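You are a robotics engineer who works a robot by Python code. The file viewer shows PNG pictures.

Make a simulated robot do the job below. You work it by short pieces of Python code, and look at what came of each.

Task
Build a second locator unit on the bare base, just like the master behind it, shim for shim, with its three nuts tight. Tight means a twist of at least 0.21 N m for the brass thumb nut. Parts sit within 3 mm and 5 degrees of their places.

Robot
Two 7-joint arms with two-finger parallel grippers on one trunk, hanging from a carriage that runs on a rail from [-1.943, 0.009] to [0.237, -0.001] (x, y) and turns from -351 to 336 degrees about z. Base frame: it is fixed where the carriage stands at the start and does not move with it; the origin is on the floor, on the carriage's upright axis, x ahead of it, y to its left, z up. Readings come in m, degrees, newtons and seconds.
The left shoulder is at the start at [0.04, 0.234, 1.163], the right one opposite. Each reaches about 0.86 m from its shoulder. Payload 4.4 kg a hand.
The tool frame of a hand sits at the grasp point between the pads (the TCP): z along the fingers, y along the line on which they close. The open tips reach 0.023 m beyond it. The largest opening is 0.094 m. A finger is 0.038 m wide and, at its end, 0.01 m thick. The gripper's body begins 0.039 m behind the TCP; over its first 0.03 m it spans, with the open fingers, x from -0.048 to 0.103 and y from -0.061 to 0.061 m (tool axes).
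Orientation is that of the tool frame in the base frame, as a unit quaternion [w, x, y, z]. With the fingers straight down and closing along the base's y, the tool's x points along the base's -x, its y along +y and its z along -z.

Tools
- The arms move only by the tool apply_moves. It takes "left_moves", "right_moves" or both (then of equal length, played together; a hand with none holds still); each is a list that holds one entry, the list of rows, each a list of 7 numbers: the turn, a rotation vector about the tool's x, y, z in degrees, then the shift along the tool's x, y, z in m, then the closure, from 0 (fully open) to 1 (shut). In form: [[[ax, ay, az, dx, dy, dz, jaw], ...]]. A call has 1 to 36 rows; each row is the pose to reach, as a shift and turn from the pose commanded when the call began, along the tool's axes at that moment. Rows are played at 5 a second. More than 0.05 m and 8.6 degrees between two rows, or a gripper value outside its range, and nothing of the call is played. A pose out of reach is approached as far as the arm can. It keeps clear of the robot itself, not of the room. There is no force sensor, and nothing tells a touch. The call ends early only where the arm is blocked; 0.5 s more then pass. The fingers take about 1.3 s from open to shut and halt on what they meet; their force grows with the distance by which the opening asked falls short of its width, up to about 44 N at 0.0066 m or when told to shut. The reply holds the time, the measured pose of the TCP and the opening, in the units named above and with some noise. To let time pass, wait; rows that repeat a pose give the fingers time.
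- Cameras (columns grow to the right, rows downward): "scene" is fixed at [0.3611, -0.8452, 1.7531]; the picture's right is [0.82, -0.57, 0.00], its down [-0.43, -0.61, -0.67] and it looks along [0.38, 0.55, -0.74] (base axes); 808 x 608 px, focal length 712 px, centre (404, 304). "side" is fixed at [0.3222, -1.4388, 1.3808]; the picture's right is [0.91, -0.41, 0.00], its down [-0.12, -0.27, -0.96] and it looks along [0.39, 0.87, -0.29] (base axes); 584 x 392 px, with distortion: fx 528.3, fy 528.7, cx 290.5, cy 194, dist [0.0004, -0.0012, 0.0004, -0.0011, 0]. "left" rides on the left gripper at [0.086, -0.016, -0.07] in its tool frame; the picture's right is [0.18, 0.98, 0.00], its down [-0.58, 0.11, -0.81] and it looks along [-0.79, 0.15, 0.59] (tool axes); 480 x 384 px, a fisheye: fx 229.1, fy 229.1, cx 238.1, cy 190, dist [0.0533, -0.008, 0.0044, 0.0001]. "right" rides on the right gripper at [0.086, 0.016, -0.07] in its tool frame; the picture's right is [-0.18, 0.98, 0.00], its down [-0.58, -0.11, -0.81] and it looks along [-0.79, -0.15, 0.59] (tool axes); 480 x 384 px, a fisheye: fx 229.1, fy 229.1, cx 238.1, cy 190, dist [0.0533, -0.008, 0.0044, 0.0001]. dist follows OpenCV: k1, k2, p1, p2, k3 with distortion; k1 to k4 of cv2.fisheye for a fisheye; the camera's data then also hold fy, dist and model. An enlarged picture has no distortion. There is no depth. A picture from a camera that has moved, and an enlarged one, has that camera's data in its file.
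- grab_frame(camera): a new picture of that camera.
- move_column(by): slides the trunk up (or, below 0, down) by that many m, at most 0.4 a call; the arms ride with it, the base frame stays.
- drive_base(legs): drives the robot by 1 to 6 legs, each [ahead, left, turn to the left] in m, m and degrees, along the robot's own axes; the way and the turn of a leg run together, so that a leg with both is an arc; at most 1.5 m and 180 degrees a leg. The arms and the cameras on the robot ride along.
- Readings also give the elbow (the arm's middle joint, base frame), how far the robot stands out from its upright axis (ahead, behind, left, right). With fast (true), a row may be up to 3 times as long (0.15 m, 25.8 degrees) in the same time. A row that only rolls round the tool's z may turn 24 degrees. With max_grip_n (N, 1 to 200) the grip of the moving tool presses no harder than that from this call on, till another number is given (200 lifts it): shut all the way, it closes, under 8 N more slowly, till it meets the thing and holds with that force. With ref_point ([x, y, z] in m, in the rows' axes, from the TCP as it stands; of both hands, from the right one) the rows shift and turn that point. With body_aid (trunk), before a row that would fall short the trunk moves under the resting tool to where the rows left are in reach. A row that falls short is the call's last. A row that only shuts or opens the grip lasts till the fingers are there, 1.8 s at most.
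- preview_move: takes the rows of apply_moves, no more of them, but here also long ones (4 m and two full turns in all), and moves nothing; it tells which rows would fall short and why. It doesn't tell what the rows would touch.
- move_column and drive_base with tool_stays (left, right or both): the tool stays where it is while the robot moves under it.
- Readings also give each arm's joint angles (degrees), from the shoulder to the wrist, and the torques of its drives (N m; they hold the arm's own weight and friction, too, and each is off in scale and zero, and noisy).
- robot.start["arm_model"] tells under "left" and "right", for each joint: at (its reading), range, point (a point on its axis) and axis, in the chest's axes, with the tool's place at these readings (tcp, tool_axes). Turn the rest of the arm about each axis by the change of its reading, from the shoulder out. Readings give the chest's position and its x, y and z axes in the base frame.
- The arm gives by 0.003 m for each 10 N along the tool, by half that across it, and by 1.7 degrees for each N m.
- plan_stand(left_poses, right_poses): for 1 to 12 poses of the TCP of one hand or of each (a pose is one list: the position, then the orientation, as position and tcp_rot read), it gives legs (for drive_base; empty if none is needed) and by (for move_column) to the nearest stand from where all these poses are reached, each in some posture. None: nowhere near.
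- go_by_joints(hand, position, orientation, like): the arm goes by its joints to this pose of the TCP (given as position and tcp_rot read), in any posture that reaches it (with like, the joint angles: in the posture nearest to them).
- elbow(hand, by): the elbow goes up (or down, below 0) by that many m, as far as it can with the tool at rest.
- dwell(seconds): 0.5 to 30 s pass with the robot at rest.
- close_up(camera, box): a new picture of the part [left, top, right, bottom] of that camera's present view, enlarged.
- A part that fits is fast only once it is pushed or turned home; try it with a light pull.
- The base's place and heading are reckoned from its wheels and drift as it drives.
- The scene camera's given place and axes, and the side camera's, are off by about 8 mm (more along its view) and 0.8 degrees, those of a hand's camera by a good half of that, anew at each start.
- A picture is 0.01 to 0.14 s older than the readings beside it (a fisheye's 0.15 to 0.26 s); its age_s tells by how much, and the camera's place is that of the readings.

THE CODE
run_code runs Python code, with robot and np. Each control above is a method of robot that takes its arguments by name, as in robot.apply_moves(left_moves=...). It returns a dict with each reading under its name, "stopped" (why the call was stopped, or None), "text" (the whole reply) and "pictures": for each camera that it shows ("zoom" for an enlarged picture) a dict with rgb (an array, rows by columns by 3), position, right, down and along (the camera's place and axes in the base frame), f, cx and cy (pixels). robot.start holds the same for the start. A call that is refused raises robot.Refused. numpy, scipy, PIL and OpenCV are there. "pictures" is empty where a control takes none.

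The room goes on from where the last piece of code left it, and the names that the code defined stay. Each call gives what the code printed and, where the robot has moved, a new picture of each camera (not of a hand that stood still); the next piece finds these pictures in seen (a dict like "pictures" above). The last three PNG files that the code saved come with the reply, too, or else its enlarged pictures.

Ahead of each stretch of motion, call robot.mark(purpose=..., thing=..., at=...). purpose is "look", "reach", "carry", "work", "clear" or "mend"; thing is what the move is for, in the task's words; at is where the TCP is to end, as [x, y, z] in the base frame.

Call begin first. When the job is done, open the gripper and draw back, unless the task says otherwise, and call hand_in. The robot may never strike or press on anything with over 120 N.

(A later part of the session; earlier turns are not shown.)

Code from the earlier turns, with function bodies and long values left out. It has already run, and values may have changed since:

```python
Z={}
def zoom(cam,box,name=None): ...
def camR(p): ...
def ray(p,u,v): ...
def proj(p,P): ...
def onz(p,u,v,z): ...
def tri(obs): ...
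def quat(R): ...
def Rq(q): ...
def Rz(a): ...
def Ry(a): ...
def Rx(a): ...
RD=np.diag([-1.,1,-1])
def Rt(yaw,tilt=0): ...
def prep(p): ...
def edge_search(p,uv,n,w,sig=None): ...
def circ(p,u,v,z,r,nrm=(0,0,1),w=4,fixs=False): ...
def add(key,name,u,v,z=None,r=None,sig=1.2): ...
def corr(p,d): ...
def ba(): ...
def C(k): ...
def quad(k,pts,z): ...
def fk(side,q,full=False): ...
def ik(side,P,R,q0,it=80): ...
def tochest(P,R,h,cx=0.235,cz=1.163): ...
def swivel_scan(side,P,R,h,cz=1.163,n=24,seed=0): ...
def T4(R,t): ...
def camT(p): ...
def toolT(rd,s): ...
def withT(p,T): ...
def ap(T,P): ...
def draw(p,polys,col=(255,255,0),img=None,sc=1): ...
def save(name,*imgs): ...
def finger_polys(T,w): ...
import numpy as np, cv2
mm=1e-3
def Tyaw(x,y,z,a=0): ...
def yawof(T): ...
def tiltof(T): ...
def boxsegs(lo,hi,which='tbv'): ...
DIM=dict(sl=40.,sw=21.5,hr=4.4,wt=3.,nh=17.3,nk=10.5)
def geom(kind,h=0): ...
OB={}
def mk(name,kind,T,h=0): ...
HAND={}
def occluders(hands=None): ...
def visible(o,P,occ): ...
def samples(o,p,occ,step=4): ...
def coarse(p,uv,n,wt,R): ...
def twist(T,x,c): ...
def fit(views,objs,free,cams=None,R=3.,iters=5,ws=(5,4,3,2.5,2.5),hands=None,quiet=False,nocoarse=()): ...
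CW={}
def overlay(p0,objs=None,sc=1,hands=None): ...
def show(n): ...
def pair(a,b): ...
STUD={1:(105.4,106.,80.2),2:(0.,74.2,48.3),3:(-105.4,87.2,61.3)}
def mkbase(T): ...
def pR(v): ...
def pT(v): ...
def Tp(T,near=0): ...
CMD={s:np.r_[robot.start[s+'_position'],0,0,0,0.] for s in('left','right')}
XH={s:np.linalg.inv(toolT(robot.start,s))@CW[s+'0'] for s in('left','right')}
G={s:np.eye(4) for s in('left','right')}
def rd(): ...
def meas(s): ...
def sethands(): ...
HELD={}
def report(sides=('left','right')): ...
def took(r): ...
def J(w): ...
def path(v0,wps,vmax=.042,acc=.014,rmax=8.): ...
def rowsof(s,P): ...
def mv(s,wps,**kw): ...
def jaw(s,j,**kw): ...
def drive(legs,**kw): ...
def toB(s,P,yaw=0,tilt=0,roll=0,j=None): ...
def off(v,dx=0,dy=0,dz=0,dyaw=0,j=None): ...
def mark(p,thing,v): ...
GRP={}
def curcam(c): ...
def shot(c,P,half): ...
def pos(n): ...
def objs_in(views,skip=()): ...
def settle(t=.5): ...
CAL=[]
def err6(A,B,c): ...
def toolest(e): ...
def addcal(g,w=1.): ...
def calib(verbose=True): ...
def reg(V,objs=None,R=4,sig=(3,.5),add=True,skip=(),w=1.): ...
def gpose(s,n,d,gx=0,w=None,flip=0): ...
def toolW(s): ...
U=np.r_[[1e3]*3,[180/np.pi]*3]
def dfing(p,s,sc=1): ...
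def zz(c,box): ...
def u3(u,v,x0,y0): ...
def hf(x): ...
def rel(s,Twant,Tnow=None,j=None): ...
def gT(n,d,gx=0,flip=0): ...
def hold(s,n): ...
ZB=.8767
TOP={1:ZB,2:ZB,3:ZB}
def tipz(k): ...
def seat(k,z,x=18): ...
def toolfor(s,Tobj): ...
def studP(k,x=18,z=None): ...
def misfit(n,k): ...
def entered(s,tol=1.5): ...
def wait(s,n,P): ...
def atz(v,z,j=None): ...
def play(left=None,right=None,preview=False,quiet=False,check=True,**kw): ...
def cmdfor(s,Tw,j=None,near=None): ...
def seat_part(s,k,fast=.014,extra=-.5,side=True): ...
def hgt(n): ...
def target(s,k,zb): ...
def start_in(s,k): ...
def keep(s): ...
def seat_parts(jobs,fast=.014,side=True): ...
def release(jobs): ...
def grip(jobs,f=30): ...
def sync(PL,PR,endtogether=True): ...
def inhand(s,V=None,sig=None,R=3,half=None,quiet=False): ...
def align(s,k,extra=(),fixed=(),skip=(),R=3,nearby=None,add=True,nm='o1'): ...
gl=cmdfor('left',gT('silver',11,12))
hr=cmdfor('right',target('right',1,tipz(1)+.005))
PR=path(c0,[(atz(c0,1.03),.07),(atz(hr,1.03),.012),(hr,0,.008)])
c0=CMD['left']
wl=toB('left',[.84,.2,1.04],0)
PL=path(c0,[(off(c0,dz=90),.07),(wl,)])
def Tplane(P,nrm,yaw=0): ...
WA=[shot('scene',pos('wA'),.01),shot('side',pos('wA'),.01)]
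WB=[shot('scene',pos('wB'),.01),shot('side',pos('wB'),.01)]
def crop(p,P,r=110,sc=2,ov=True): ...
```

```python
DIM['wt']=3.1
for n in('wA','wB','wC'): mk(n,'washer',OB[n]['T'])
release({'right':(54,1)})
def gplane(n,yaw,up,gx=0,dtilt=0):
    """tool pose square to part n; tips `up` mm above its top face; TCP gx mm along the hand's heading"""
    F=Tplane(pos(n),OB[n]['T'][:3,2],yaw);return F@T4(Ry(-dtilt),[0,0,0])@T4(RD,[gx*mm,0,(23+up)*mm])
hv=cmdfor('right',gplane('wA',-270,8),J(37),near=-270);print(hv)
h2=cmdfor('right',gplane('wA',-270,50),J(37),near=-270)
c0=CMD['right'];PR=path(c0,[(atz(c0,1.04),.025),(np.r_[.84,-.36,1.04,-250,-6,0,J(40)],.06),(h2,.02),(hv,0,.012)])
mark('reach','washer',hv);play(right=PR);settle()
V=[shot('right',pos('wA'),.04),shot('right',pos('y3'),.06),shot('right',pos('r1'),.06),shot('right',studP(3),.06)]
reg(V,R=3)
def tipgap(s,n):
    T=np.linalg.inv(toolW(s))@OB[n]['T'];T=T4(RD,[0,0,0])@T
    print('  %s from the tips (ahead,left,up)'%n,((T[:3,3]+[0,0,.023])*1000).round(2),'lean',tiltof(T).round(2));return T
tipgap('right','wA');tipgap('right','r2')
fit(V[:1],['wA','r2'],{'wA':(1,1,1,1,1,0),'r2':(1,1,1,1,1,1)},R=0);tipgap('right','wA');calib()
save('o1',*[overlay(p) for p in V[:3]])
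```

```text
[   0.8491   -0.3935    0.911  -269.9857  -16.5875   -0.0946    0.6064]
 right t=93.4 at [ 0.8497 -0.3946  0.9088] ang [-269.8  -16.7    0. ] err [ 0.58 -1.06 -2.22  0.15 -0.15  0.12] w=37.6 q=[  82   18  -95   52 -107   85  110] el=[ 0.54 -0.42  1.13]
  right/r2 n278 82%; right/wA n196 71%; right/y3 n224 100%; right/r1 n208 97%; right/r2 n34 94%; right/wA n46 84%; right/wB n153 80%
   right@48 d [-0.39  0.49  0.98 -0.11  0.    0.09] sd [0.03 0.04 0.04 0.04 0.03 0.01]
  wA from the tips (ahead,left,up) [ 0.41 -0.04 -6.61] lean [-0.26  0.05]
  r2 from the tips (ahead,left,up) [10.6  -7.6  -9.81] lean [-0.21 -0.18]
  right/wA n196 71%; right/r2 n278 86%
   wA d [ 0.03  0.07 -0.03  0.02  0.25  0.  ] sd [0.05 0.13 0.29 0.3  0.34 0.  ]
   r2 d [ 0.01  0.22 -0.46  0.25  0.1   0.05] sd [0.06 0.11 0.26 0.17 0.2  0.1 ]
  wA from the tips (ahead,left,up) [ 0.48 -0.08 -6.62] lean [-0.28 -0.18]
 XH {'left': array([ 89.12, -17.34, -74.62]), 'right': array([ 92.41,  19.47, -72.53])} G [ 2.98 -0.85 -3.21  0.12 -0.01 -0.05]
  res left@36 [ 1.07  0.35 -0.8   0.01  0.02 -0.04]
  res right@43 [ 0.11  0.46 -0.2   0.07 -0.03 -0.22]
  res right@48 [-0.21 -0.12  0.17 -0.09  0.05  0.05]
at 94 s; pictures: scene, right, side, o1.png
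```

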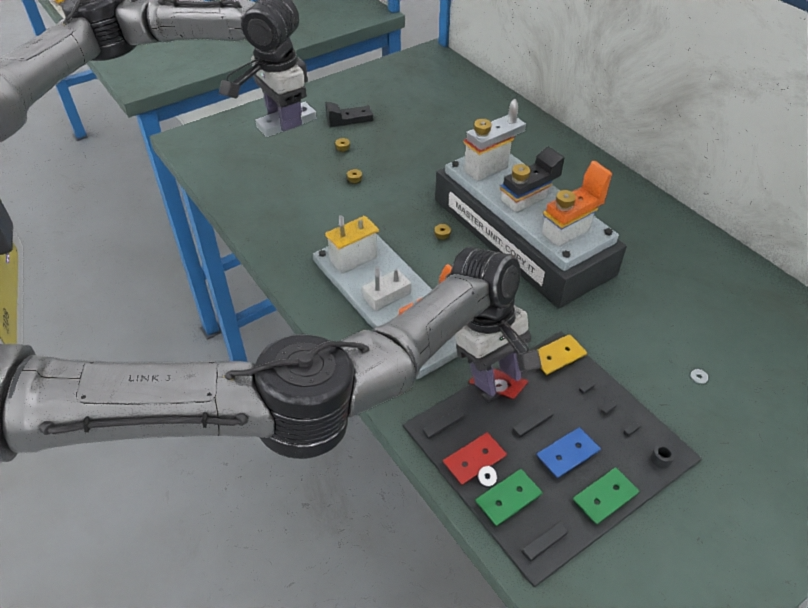

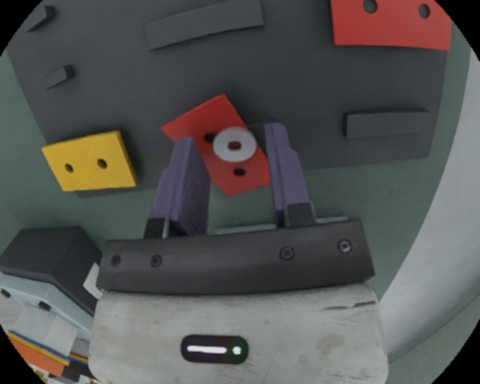

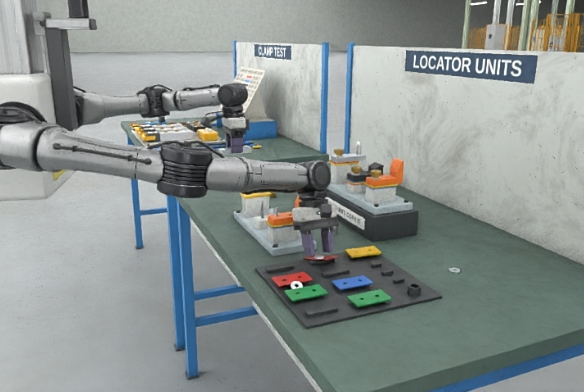

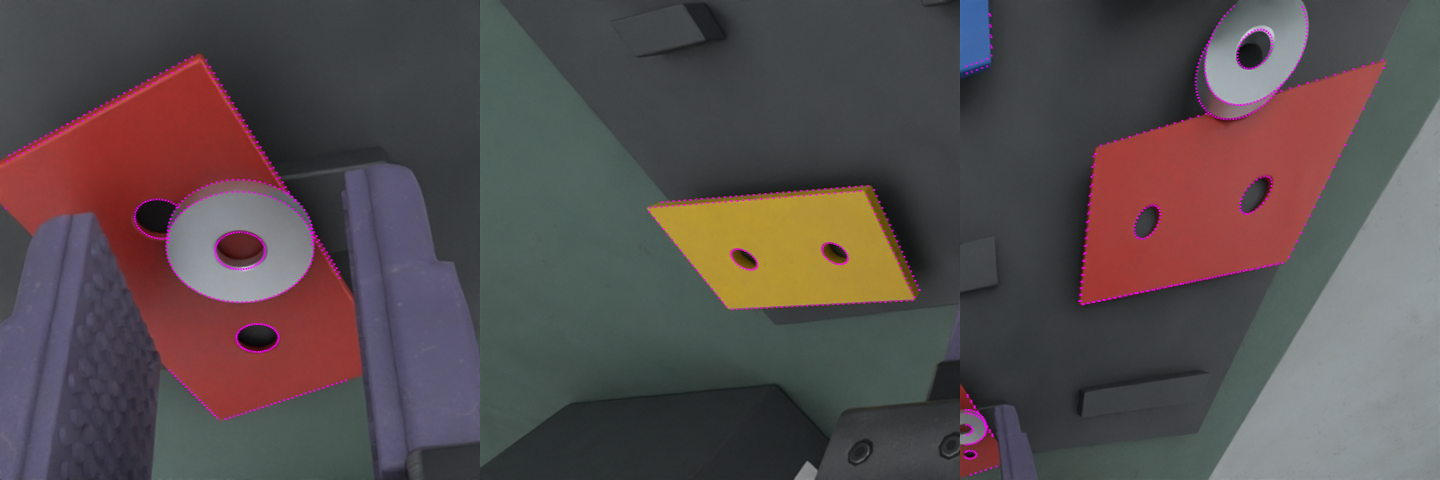

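```python
def along(s,dz,dx=0,dy=0,j=None):
    """commanded pose shifted by mm: dz along the fingers, dx ahead, dy left"""
    v=CMD[s].copy();v[:3]+=pR(v)@np.array([-dx,dy,dz])*mm
    if j is not None: v[6]=j
    return v
v=along('right',9.2,dx=.4,j=J(34));mark('reach','washer',v);mv('right',[(v,0,.004)]);settle()
V=[shot('right',pos('wA'),.04),shot('right',pos('y3'),.06),shot('right',pos('r1'),.06)]
reg(V,R=2);tipgap('right','wA');tipgap('right','r2')
F=shot('side',pos('wA'),.01)
save('o1',overlay(V[0]),cv2.resize(F['rgb'][90:280,170:420],None,fx=2.5,fy=2.5,interpolation=cv2.INTER_CUBIC))
```

```text
right t=94.9 at [ 0.8487 -0.3969  0.9019] ang [-269.7  -16.8    0.1] err [-0.43 -1.11 -0.19  0.25 -0.25  0.22] w=33.6 q=[  81   18  -95   50 -108   84  110] el=[ 0.54 -0.42  1.12]
  right/r2 n260 86%; right/wA n196 71%; right/y3 n221 100%; right/r1 n217 96%; right/r2 n45 91%; right/wA n70 91%; right/wB n145 73%
   right@50 d [ 1.56  0.56 -0.31 -0.26  0.08  0.08] sd [0.02 0.03 0.04 0.04 0.02 0.01]
  wA from the tips (ahead,left,up) [0.24 0.98 1.81] lean [-0.36 -0.18]
  r2 from the tips (ahead,left,up) [10.71 -6.54 -1.74] lean [-0.53 -0.26]
at 95 s; pictures: scene, right, side, o1.png
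```

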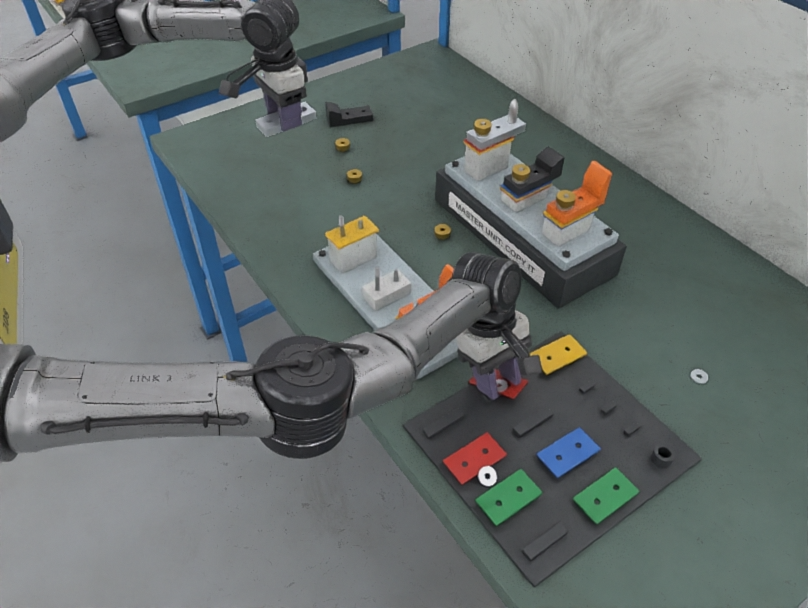

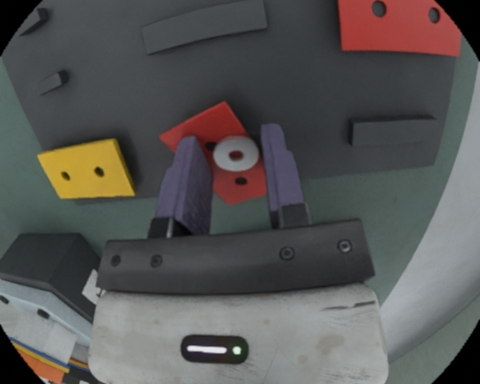

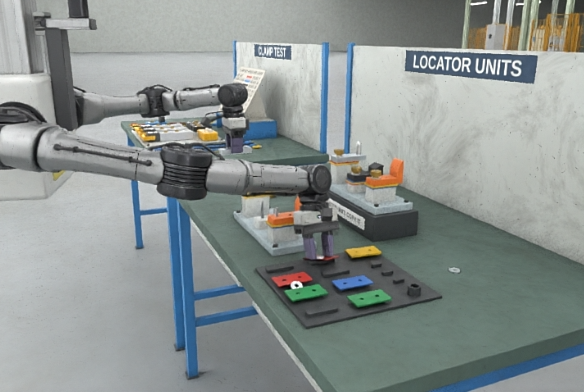

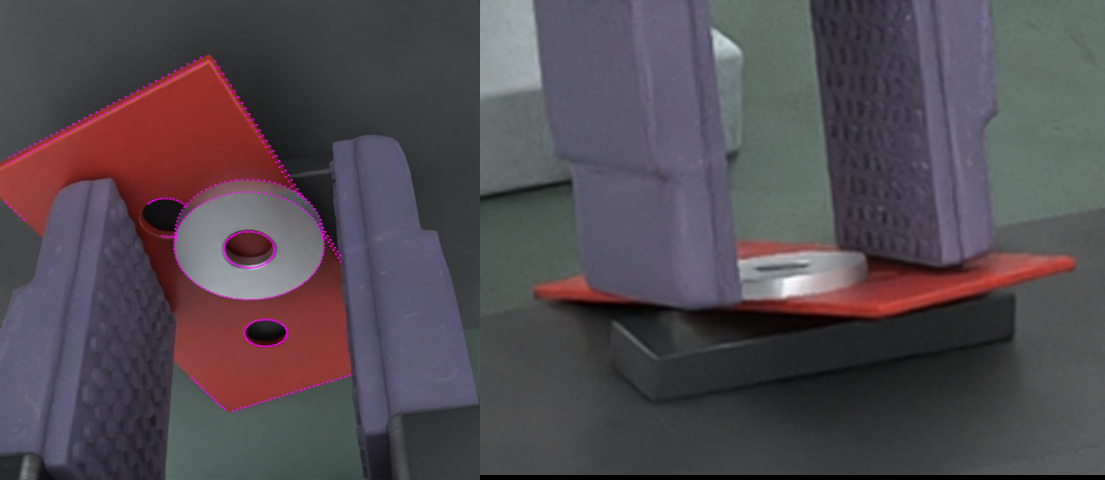

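```python
play(right=[along('right',1.0,dy=.5)]);grip({'right':'wA'},f=15)
F=shot('side',pos('wA'),.01);save('o2',cv2.resize(F['rgb'][90:280,170:420],None,fx=2.5,fy=2.5,interpolation=cv2.INTER_CUBIC))
```

```text
right t=96.5 at [ 0.8489 -0.3954  0.9014] ang [-269.8  -16.7   -0.1] err [ 0.26  0.67  0.27  0.14 -0.07  0.04] w=33.4 q=[  81   18  -95   50 -108   84  110] el=[ 0.54 -0.42  1.12]
 right t=97.9 at [ 0.8494 -0.3957  0.9011] ang [-269.8  -16.7    0.1] err [ 0.76  0.37 -0.03  0.17 -0.07  0.2 ] w=24.8 q=[  81   18  -95   50 -108   84  110] el=[ 0.54 -0.42  1.12]
  right/wA n145 60%
   wA d [ 0.19  3.57 -1.65  2.42 -0.89  0.  ] sd [0.07 0.22 0.4  0.36 0.4  0.  ]
  in hand (ahead, left, up from TCP) [  3.28  -0.12 -21.47] yaw -90.34 lean [-2.52  0.79]
at 98 s; pictures: scene, right, side, o1.png, o2.png
```

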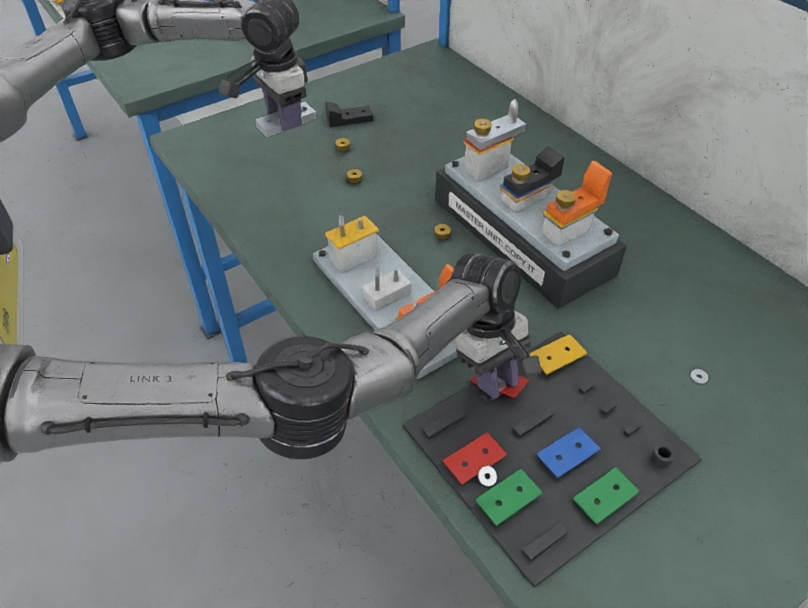

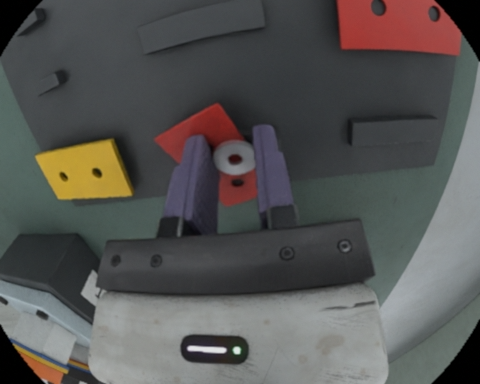

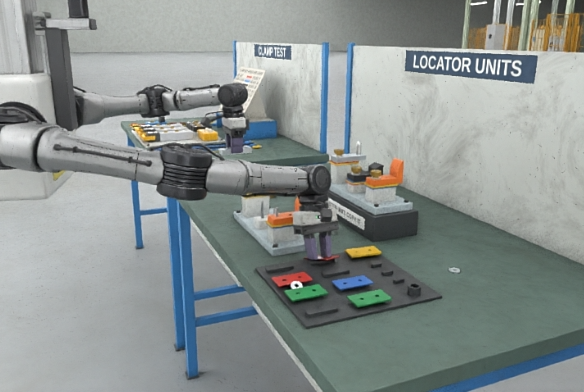

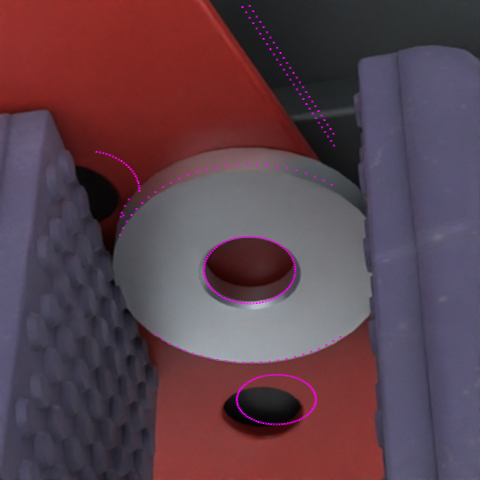

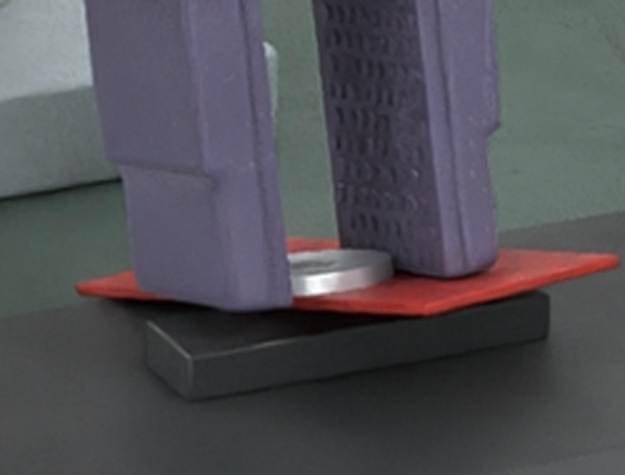

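```python
HELD['right']=('wA',T4(RD,[0,0,0])@Tyaw(.002,0,-.0205,0))
def geomw(n):
    t=DIM['wt'];OB[n].update(circ=[((0,0,-.15),12.9),((0,0,-t+.15),12.9),((0,0,-.45),4.45),((0,0,-t+.45),4.45)],disc=[(12.8,-t+.1,-.5)],nohide=True)
for n in('wA','wB','wC'): geomw(n)
def target(s,k,zb,yaw=None):
    n=HELD[s][0];kind=OB[n]['kind'];small=kind in('washer','nut');Tw=seat(k,zb+hgt(n)*mm,0 if small else 18)
    if small:
        lean=tiltof(T4(RD,[0,0,0])@HELD[s][1]);y=CMD[s][3]+yawof(G[s]) if yaw is None else yaw
        R=pR([0,0,0,y,lean[0] if abs(lean[0])>(3 if kind=='washer' else 1) else 0,0]);return T4(R,Tw[:3,3]-R@HELD[s][1][:3,3])
    if kind=='shim':
        Tt=toolfor(s,Tw);v=Tp(Tt,CMD[s][3]);v[5]=0
        if abs(v[4])<1: v[4]=0
        R=pR(v);return T4(R,Tw[:3,3]-R@HELD[s][1][:3,3])
    return toolfor(s,Tw)
hr=cmdfor('right',target('right',3,tipz(3)+.004,-262));print(hr)
c0=CMD['right'];PR=path(c0,[(along('right',-8),.005,.006),(np.r_[.825,-.385,1.01,-266,-4,0,1],.05),(off(hr,dz=16),.012),(hr,0,.007)])
mark('carry','washer onto the near stud',hr);play(right=PR);settle()
V=[shot('right',studP(3,z=55),.05),shot('right',ap(OB['orange']['T'],[.04,0,0]),.04),shot('right',pos('r2'),.06),shot('right',pos('pin'),.05)]
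Vi=shot('right',pos('wA'),.02);Fs=shot('side',pos('wA'),.01);Fc=shot('scene',pos('wA'),.01)
save('o1',overlay(Vi),overlay(V[0]),overlay(V[1]));save('o2',crop(Fs,pos('wA'),90,3),crop(Fc,pos('wA'),120,2))
```

```text
[   0.7986   -0.2603    0.9951 -261.9486   -0.1195    0.0307    1.    ]
 right t=100.5 at [ 0.7985 -0.26    0.9931] ang [-262.1    0.1    0.1] err [-0.13  0.28 -2.   -0.19  0.21  0.04] w=24.8 q=[ 85  22 -86  77 -95  91 121] el=[ 0.53 -0.44  1.15]
at 101 s; pictures: scene, right, side, o1.png, o2.png
```

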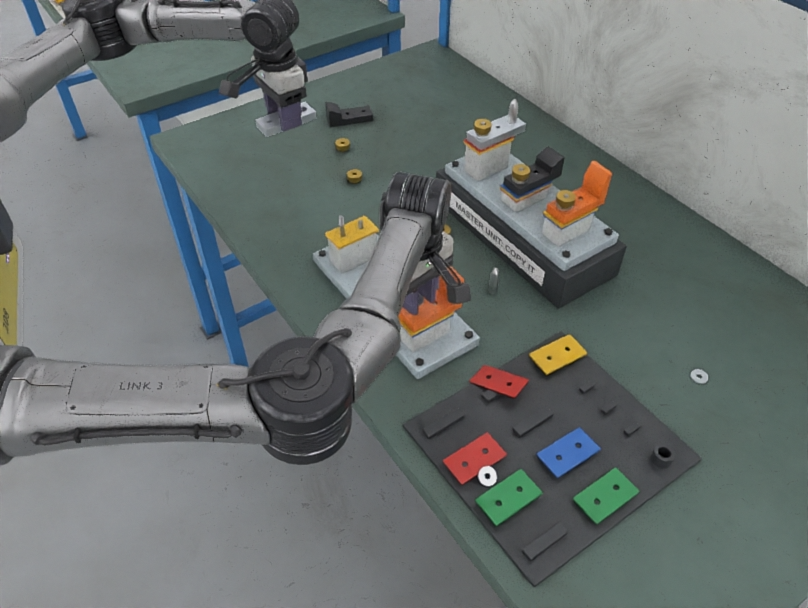

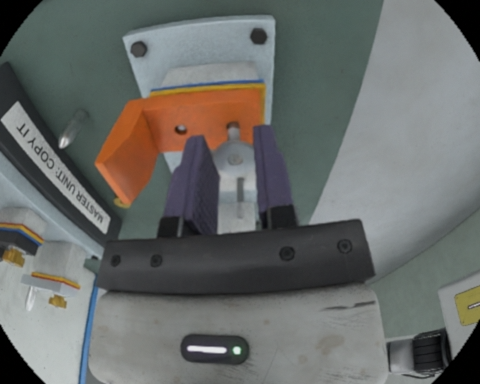

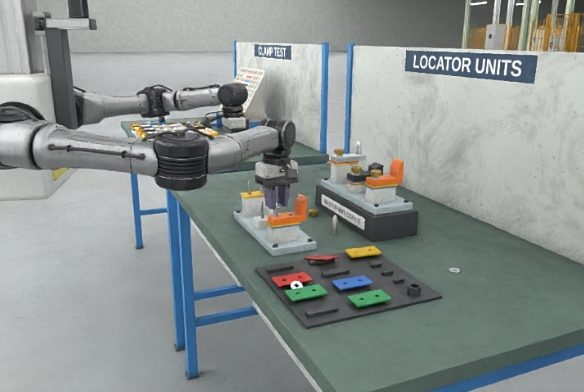

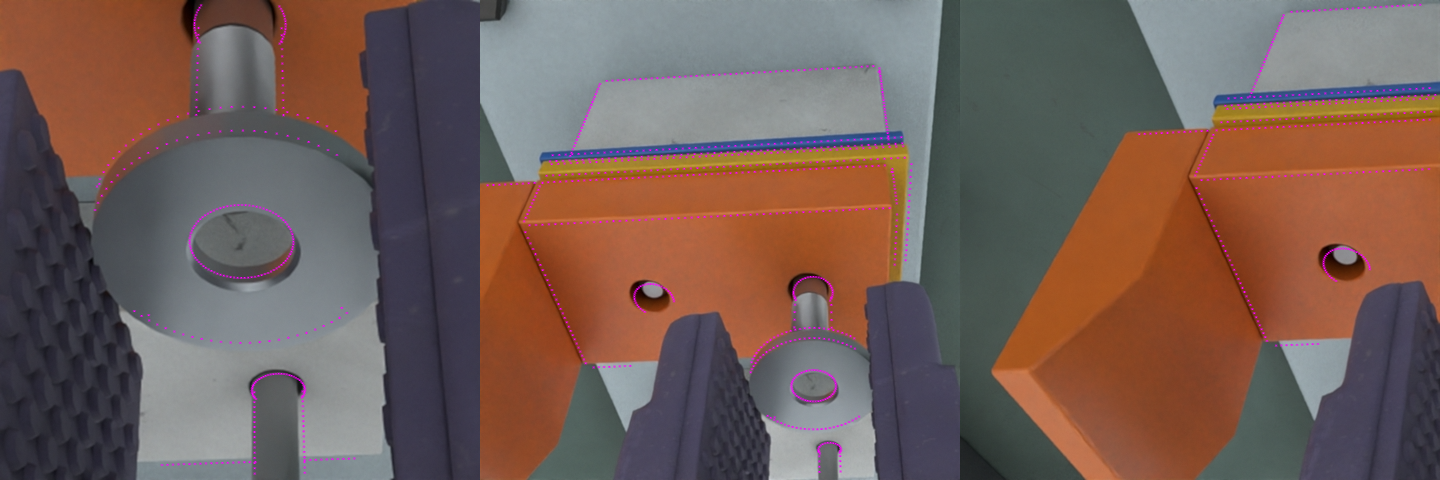

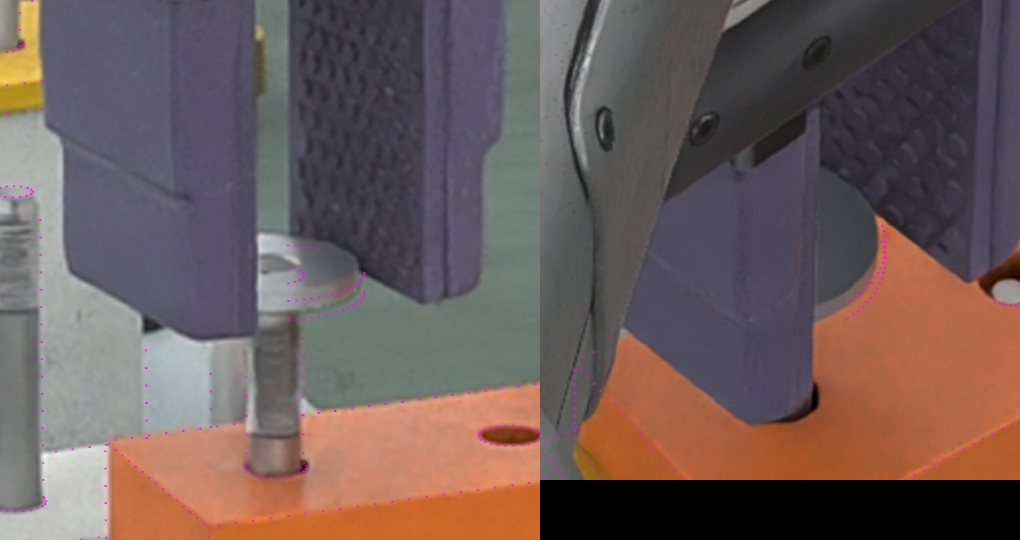

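```python
OB['r2']['T']=Tyaw(.0015,.001,0)@OB['r2']['T']
reg(V,R=2,objs=['base','mid','short','tall','pin','nut3','orange'])
Vi2=inhand('right',[Vi],R=1);misfit('wA',3)
fit([Vi,Fs,Fc],['wA'],{'wA':(2,2,2,3,3,0)},R=0);misfit('wA',3)
HELD['right']=('wA',np.linalg.inv(toolW('right'))@OB['wA']['T']);tipgap('right','wA')
print(circ(withT(Vi,CW[Vi['grp']]),243,246,pos('wA')[2]-.0005,.0046,w=5))
save('o1',overlay(Vi,sc=1.5),crop(Fs,pos('wA'),60,5),crop(Fc,pos('wA'),80,3))
```

```text
right/mid n97 43%; right/orange n246 79%; right/mid n54 46%; right/orange n175 59%; right/mid n30 53%; right/pin n64 56%; right/orange n92 47%; right/pin n88 30%
   right@54 d [-1.05  0.85  0.87 -0.68 -0.01  0.08] sd [0.05 0.11 0.14 0.05 0.04 0.03]
  right/wA n171 67%
   wA d [-0.27 -0.82  1.51 -0.79 -0.01  0.  ] sd [0.04 0.29 0.29 0.31 0.35 0.  ]
  in hand (ahead, left, up from TCP) [  1.21   0.39 -19.  ] yaw -0.00 lean [ 0.79 -0.09]
  hole - stud tip [-1.48  0.07  4.56] yaw 98.21 lean [0.05 1.28]
  right/wA n171 69%; side/wA n51 35%; scene/wA n37 89%
   wA d [ 0.03  0.17 -0.18  0.19  0.21  0.  ] sd [0.03 0.12 0.12 0.21 0.33 0.  ]
  hole - stud tip [-1.46  0.26  4.38] yaw 98.21 lean [0.26 1.09]
  wA from the tips (ahead,left,up) [1.38 0.34 3.82] lean [ 0.58 -0.28]
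(np.float64(243.2081847056735), np.float64(247.74528331049936), np.float64(0.0043516384626465805), 0.2987218208670718)
at 101 s; pictures: o1.png
```

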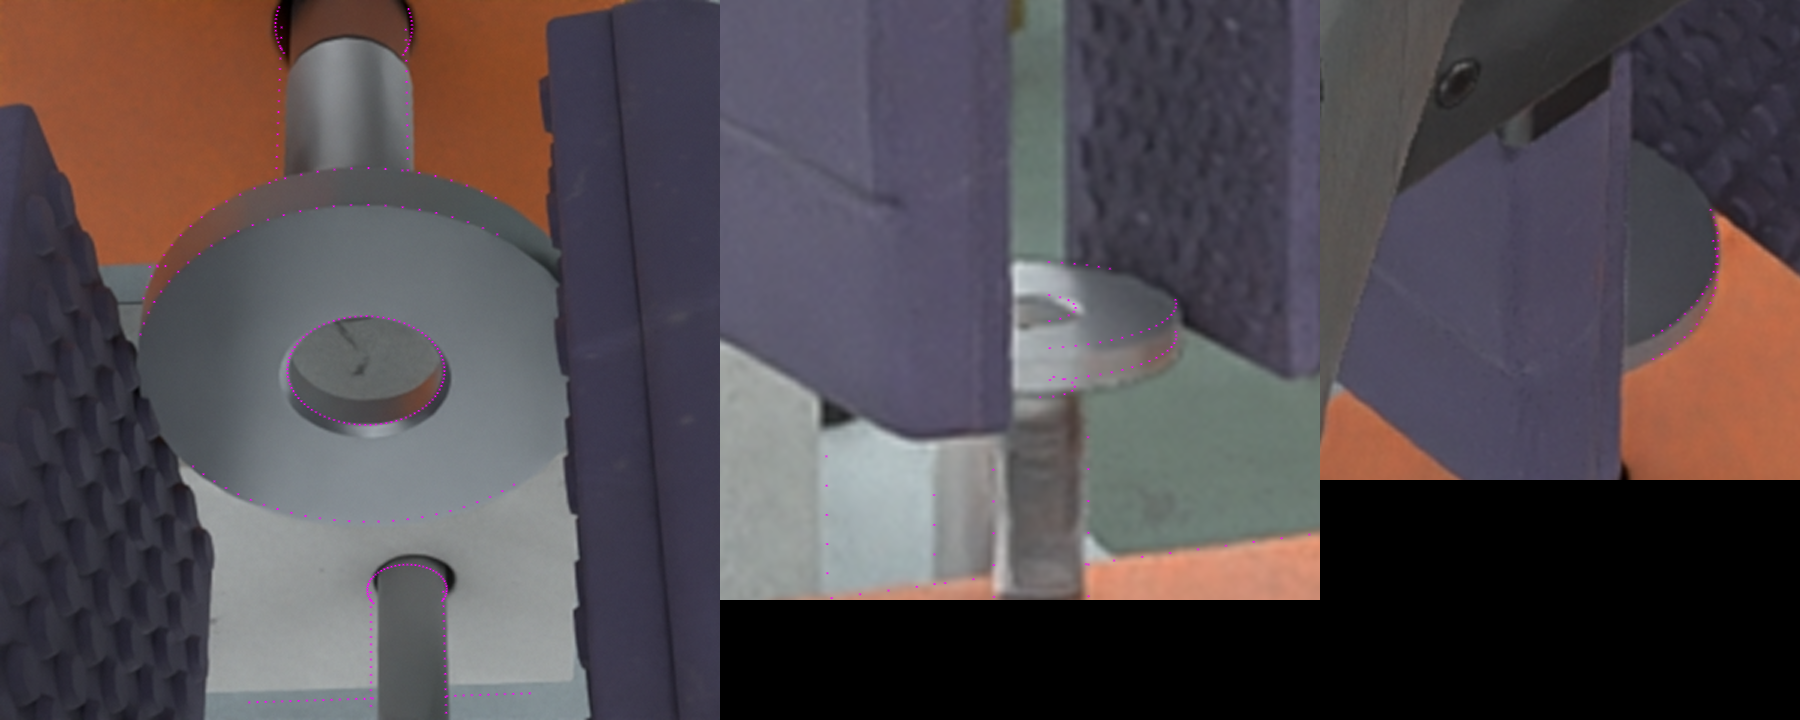

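```python
OB['base']['cyl']=[(a,b,3.75) for a,b,r in OB['base']['cyl']]
OB['base']['rods']=OB['base']['rods']
CAL[:]=[e for e in CAL if e['g']!=curcam('right')]
g=curcam('right');CW[g]=G['right']@toolest(GRP[g])@XH['right']
HELD['right']=('wA',T4(RD,[0,0,0])@Tyaw(.002,0,-.0199,0));OB['wA']['T']=toolW('right')@HELD['right'][1]
Fc2=shot('scene',pos('mid'),.02);Fs2=shot('side',pos('mid'),.02)
pl=(.6,.6,.3,0,0,.7)
fit(V[:2]+[V[3],Vi,Fs,Fc,Fc2,Fs2],['base','mid','short','pin','orange','y1','bl2','wA'],{'orange':pl,'mid':pl,'short':pl,'y1':pl,'bl2':pl,'wA':(2,2,2,2,2,0)},{g:([2,2,2,.15,.15,.15],HAND['right'][0][:3,3])},R=1.2,nocoarse=('y1','bl2','base'))
misfit('wA',3);HELD['right']=('wA',np.linalg.inv(toolW('right'))@OB['wA']['T']);tipgap('right','wA');show('orange')
save('o1',overlay(Vi,sc=1.5),crop(Fs,pos('wA'),60,5),overlay(V[0]))
```

```text
right/mid n100 75%; right/orange n214 84%; right/y1 n130 78%; right/bl2 n108 61%; right/wA n132 72%; right/mid n54 48%; right/orange n163 73%; right/y1 n68 55%; right/bl2 n66 56%; right/pin n91 63%; right/base n65 67%; right/short n69 91%; right/orange n28 67%; right/wA n170 70%; side/base n108 68%; side/mid n35 62%; side/short n91 80%; side/orange n154 80%; side/y1 n99 97%; side/bl2 n97 69%; side/wA n52 76%; scene/mid n125 63%; scene/short n141 5%; scene/orange n172 53%; scene/y1 n163 77%; scene/bl2 n158 50%; scene/wA n35 100%; scene/mid n142 66%; scene/short n141 5%; scene/pin n42 30%; scene/orange n172 55%; scene/y1 n163 79%; scene/bl2 n158 52%; scene/wA n35 91%; side/base n74 70%; side/mid n86 76%; side/short n89 84%; side/orange n153 80%; side/y1 n95 95%; side/bl2 n93 64%; side/wA n50 84%
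   orange d [ 0.46  0.06 -0.1   0.    0.    0.  ] sd [0.04 0.05 0.05 0.   0.   0.06]
   mid d [-0.36  0.67  0.33  0.    0.    0.26] sd [0.06 0.08 0.12 0.   0.   0.11]
   short d [-0.34  0.03 -0.16  0.    0.   -0.19] sd [0.06 0.23 0.11 0.   0.   0.26]
   y1 d [ 0.12  0.32  0.27  0.    0.   -0.14] sd [0.06 0.06 0.07 0.   0.   0.07]
   bl2 d [ 0.18  0.89  0.11  0.    0.   -0.44] sd [0.08 0.07 0.1  0.   0.   0.07]
   wA d [-0.51  0.68  0.1  -0.2   0.31  0.  ] sd [0.04 0.08 0.08 0.19 0.29 0.  ]
   right@54 d [-0.27  1.03 -0.28 -0.1   0.1  -0.07] sd [0.04 0.06 0.08 0.04 0.03 0.02]
  hole - stud tip [-0.96  0.8   3.6 ] yaw 98.18 lean [ 0.37 -0.02]
  wA from the tips (ahead,left,up) [1.72 0.25 3.49] lean [ 0.07 -0.23]
  orange at [ 819.67 -259.39  940.4 ] yaw -0.31 lean [0. 0.]
at 101 s; pictures: o1.png
```

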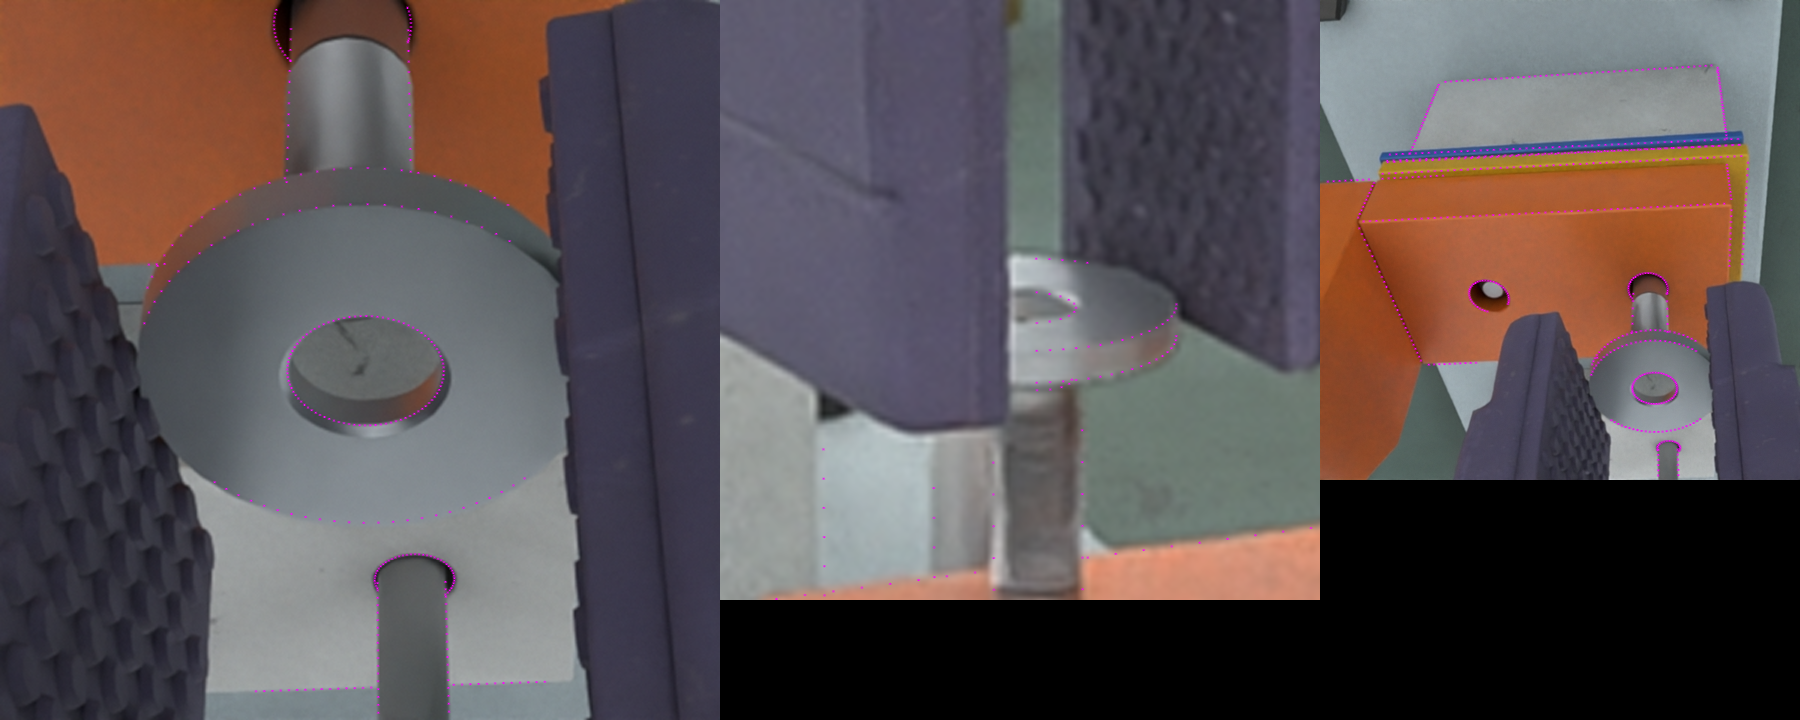

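```python
addcal(g)
def entered(s,tol=1.5):
    n=HELD[s][0];T0=HELD[s][1].copy();small=OB[n]['kind'] in('washer','nut','pin')
    V=inhand(s,quiet=True,R=1.5);e=err6(HELD[s][1],T0,T0[:3,3])*U;print('  slip',e.round(2))
    ok=np.abs(e[:3]).max()<(2.5 if small else tol) and np.abs(e[3:]).max()<(6 if small else 2.5)
    if ok: HELD[s]=(n,T0);OB[n]['T']=toolW(s)@T0
    return ok,V
seat_parts({'right':(3,.9)},fast=.008)
```

```text
correction [ 0.9  -0.76 -3.6   0.21 -0.14 -0.13]
 right t=101.8 at [ 0.7985 -0.261   0.9836] ang [-261.7   -0.3   -0.1] err [-1.03  0.04 -0.9   0.09 -0.08 -0.04] w=24.8 q=[ 84  22 -86  76 -96  90 120] el=[ 0.53 -0.44  1.15]
  in hand (ahead, left, up from TCP) [  1.82   0.19 -19.48] yaw 0.07 lean [-0.91 -0.52]
  slip [-0.1  -0.05 -0.03 -0.29 -0.98  0.  ]
 right t=102.7 at [ 0.7986 -0.2615  0.9674] ang [-261.7   -0.2   -0.1] err [-0.93 -0.46 -1.44  0.09  0.09 -0.05] w=24.8 q=[ 83  22 -87  76 -97  89 120] el=[ 0.52 -0.44  1.14]
  in hand (ahead, left, up from TCP) [ -0.3    0.89 -17.17] yaw 0.07 lean [ 0.03 -1.47]
  slip [ 2.01  0.65 -2.34 -1.24 -0.04 -0.  ]
  wA at [ 801.04 -260.83  944.44] yaw 98.37 lean [0.03 0.13]
at 103 s; pictures: scene, right, side, o1.png
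```

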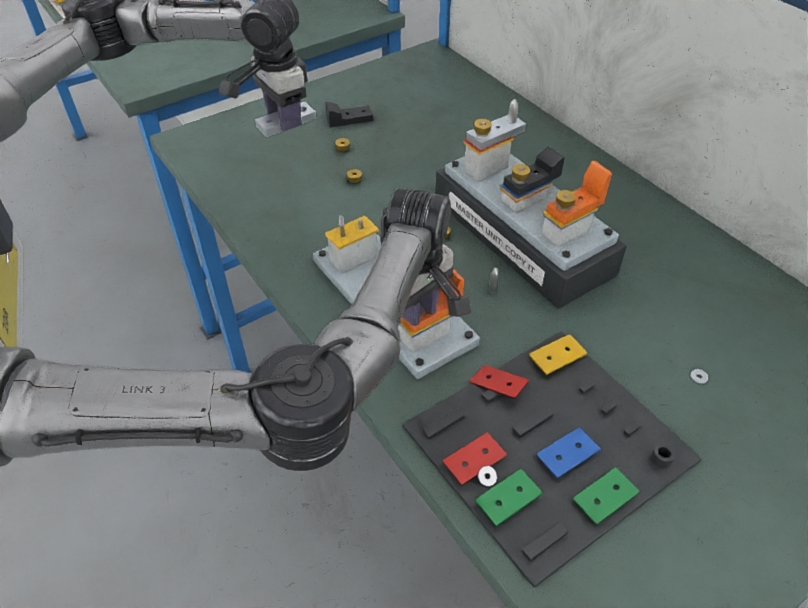

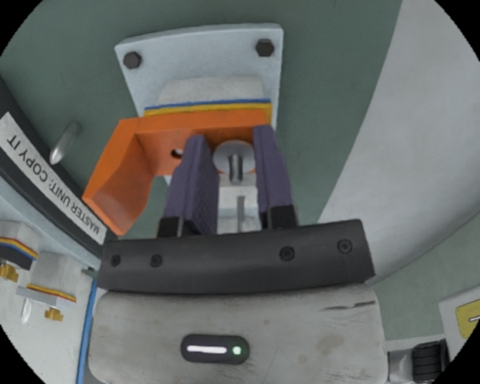

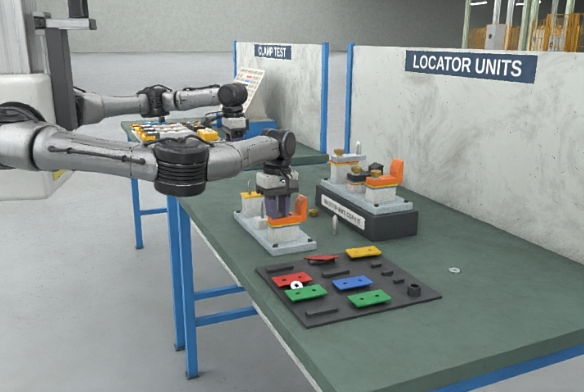

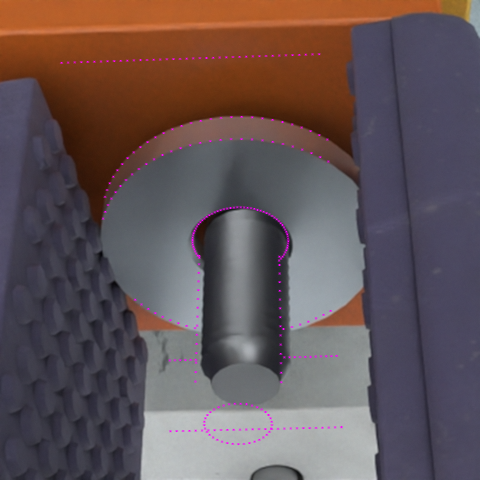

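```python
WA=[shot('scene',pos('r2'),.01),shot('side',pos('r2'),.01)]
fit(WA,['r2'],{'r2':(3,3,2,3,3,6)},R=4,iters=7,ws=(10,8,5,4,3,2.5));show('r2')
T=OB['r2']['T'];print([ (ap(T,[a*mm,b*mm,-.0016])*1000).round(1) for a in(-40,0,17,40) for b in(-22,22)])
save('o1',crop(WA[0],pos('r2'),200),crop(WA[1],pos('r2'),130,2))
def gshim(n,up,gx,flip=180):
    return OB[n]['T']@T4(Rz(flip)@RD,[gx*mm,0,(23+up)*mm])
hv=cmdfor('right',gshim('r2',7,36),J(55),near=-250);print(hv)
```

```text
scene/r2 n320 79%; side/r2 n200 91%
   r2 d [ 0.3  -0.36  0.31 -0.25  0.07  0.62] sd [0.06 0.06 0.07 0.08 0.12 0.12]
  r2 at [ 861.35 -393.48  871.39] yaw -70.62 lean [ 0.1  16.52]
[array([ 827.7, -364.3,  861.1]), array([ 869.4, -350.9,  857.1]), array([ 840.5, -400.7,  871.9]), array([ 882.2, -387.2,  867.8]), array([ 845.9, -416.1,  876.5]), array([ 887.6, -402.6,  872.4]), array([ 853.3, -437. ,  882.6]), array([ 895. , -423.5,  878.6])]
[   0.8702   -0.4167    0.9136 -250.5515  -15.7105    5.5615    0.4149]
at 103 s; pictures: o1.png
```

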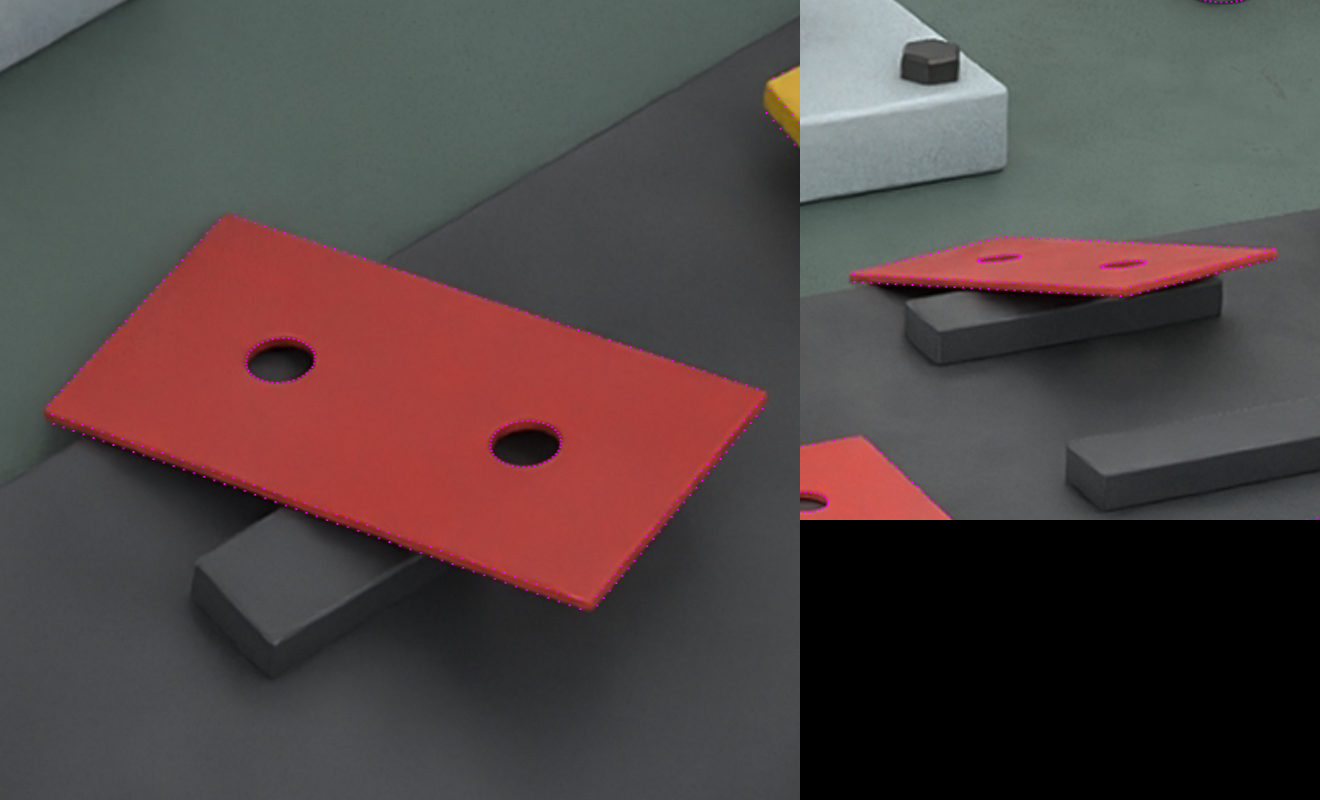

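```python
release({'right':(38,3)})
hv=cmdfor('right',gshim('r2',6,35),J(54),near=-250);h2=cmdfor('right',gshim('r2',50,35),J(54),near=-250)
c0=CMD['right'];PR=path(c0,[(atz(c0,1.02),.02),(np.r_[.83,-.37,1.02,-254,-6,2,J(50)],.05),(h2,.02),(hv,0,.012)])
mark('reach','red shim',hv);play(right=PR);settle()
V=[shot('right',pos('r2'),.045),shot('right',pos('y3'),.06),shot('right',pos('r1'),.06)]
reg(V,R=3,sig=(3,.2));tipgap('right','r2');calib()
save('o1',*[overlay(p) for p in V[:2]],shot('side',pos('wA'),.01)['rgb'])
```

```text
right t=106.7 at [ 0.8711 -0.4155  0.9103] ang [-250.3  -15.6    5.6] err [ 1.26  0.59 -2.07  0.25  0.08  0.07] w=53.6 q=[  82   13  -94   37 -106   83   83] el=[ 0.55 -0.38  1.12]
  right/r2 n421 90%; right/y3 n195 100%; right/r1 n137 92%; right/bl1 n140 63%; right/g1 n201 96%; right/wB n119 75%
   right@59 d [-0.18 -0.28  1.08 -0.29 -0.03 -0.09] sd [0.03 0.04 0.04 0.03 0.02 0.01]
  r2 from the tips (ahead,left,up) [34.76  1.02 -4.95] lean [-0.23  0.09]
 XH {'left': array([ 89.14, -17.39, -74.62]), 'right': array([ 92.3 ,  19.48, -72.54])} G [ 3.01 -0.85 -3.2   0.1  -0.01 -0.03]
  res right@50 [ 0.84 -0.04 -0.25 -0.13  0.03  0.05]
  res right@54 [-0.35  0.95 -0.28 -0.04  0.09 -0.07]
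  res right@59 [ 0.21 -0.36  0.64 -0.25 -0.05 -0.01]
at 107 s; pictures: scene, right, side, o1.png
```

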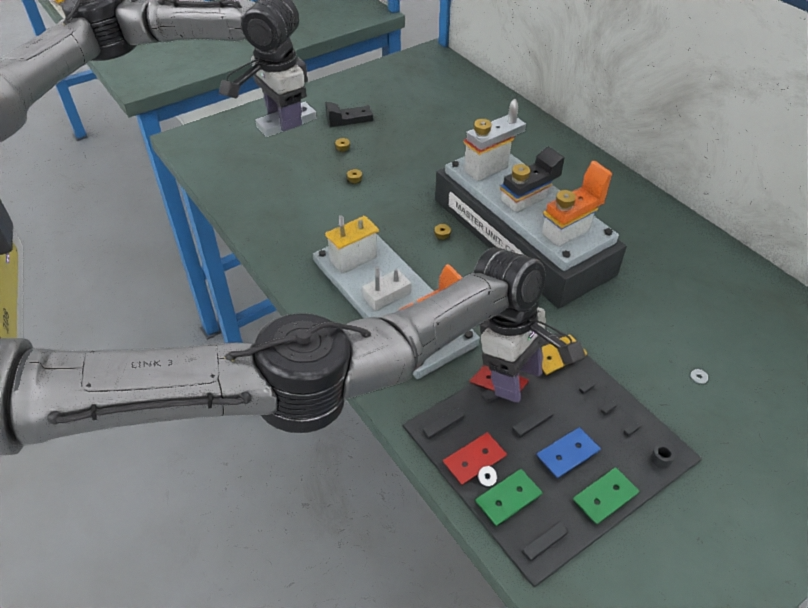

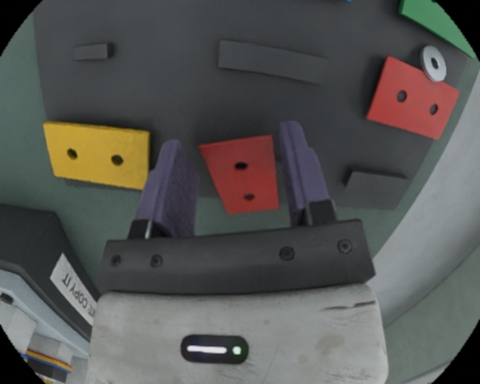

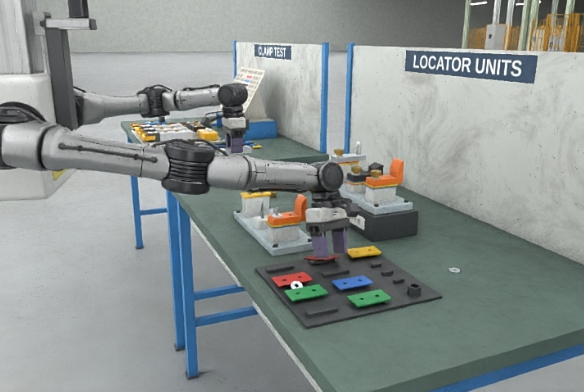

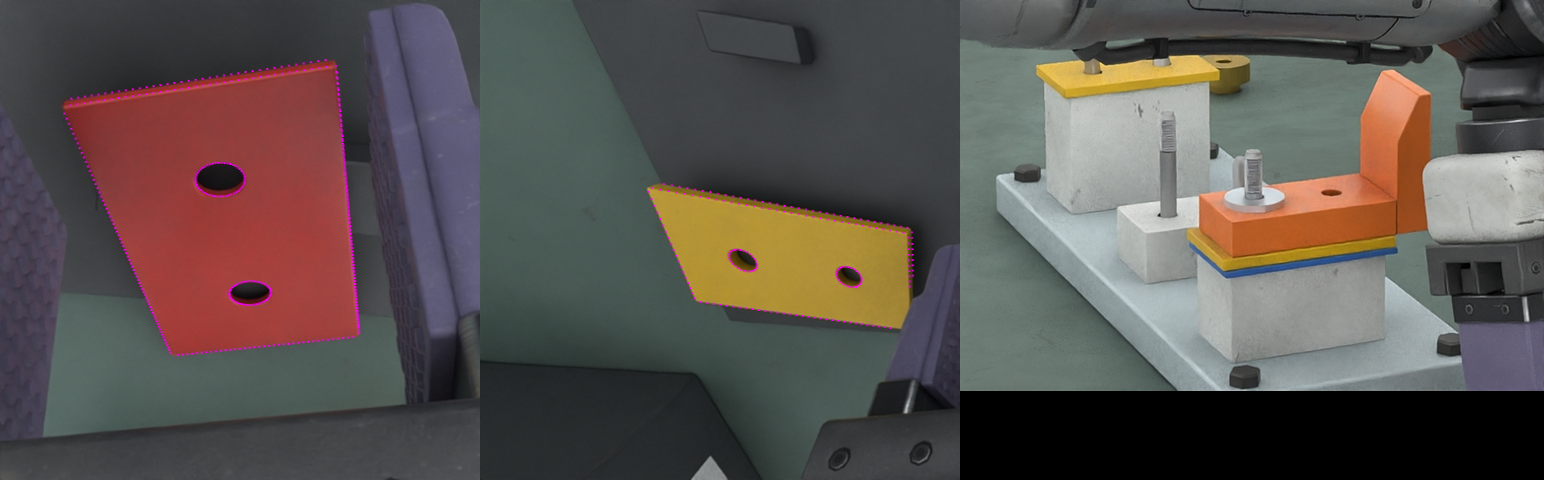

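```python
v=along('right',8.6,dy=.7,j=J(52));mark('reach','red shim',v);mv('right',[(v,0,.004)]);grip({'right':'r2'},f=25)
```

```text
right t=108.5 at [ 0.87   -0.4182  0.9036] ang [-250.3  -15.6    5.6] err [ 0.83  0.57 -0.59  0.25  0.08  0.07] w=53.6 q=[  81   13  -94   36 -107   82   82] el=[ 0.55 -0.39  1.12]
 right t=109.5 at [ 0.87   -0.4186  0.9033] ang [-250.4  -15.6    5.6] err [ 0.83  0.17 -0.89  0.15  0.08  0.06] w=43.1 q=[  81   13  -94   36 -107   82   82] el=[ 0.55 -0.39  1.12]
  right/r2 n221 85%
   r2 d [-0.51  1.32 -0.81  0.16  0.01  0.52] sd [0.07 0.33 0.45 0.2  0.21 0.11]
  in hand (ahead, left, up from TCP) [ 36.48   0.22 -20.14] yaw -179.68 lean [-0.07  0.2 ]
at 110 s; pictures: scene, right, side, o1.png
```

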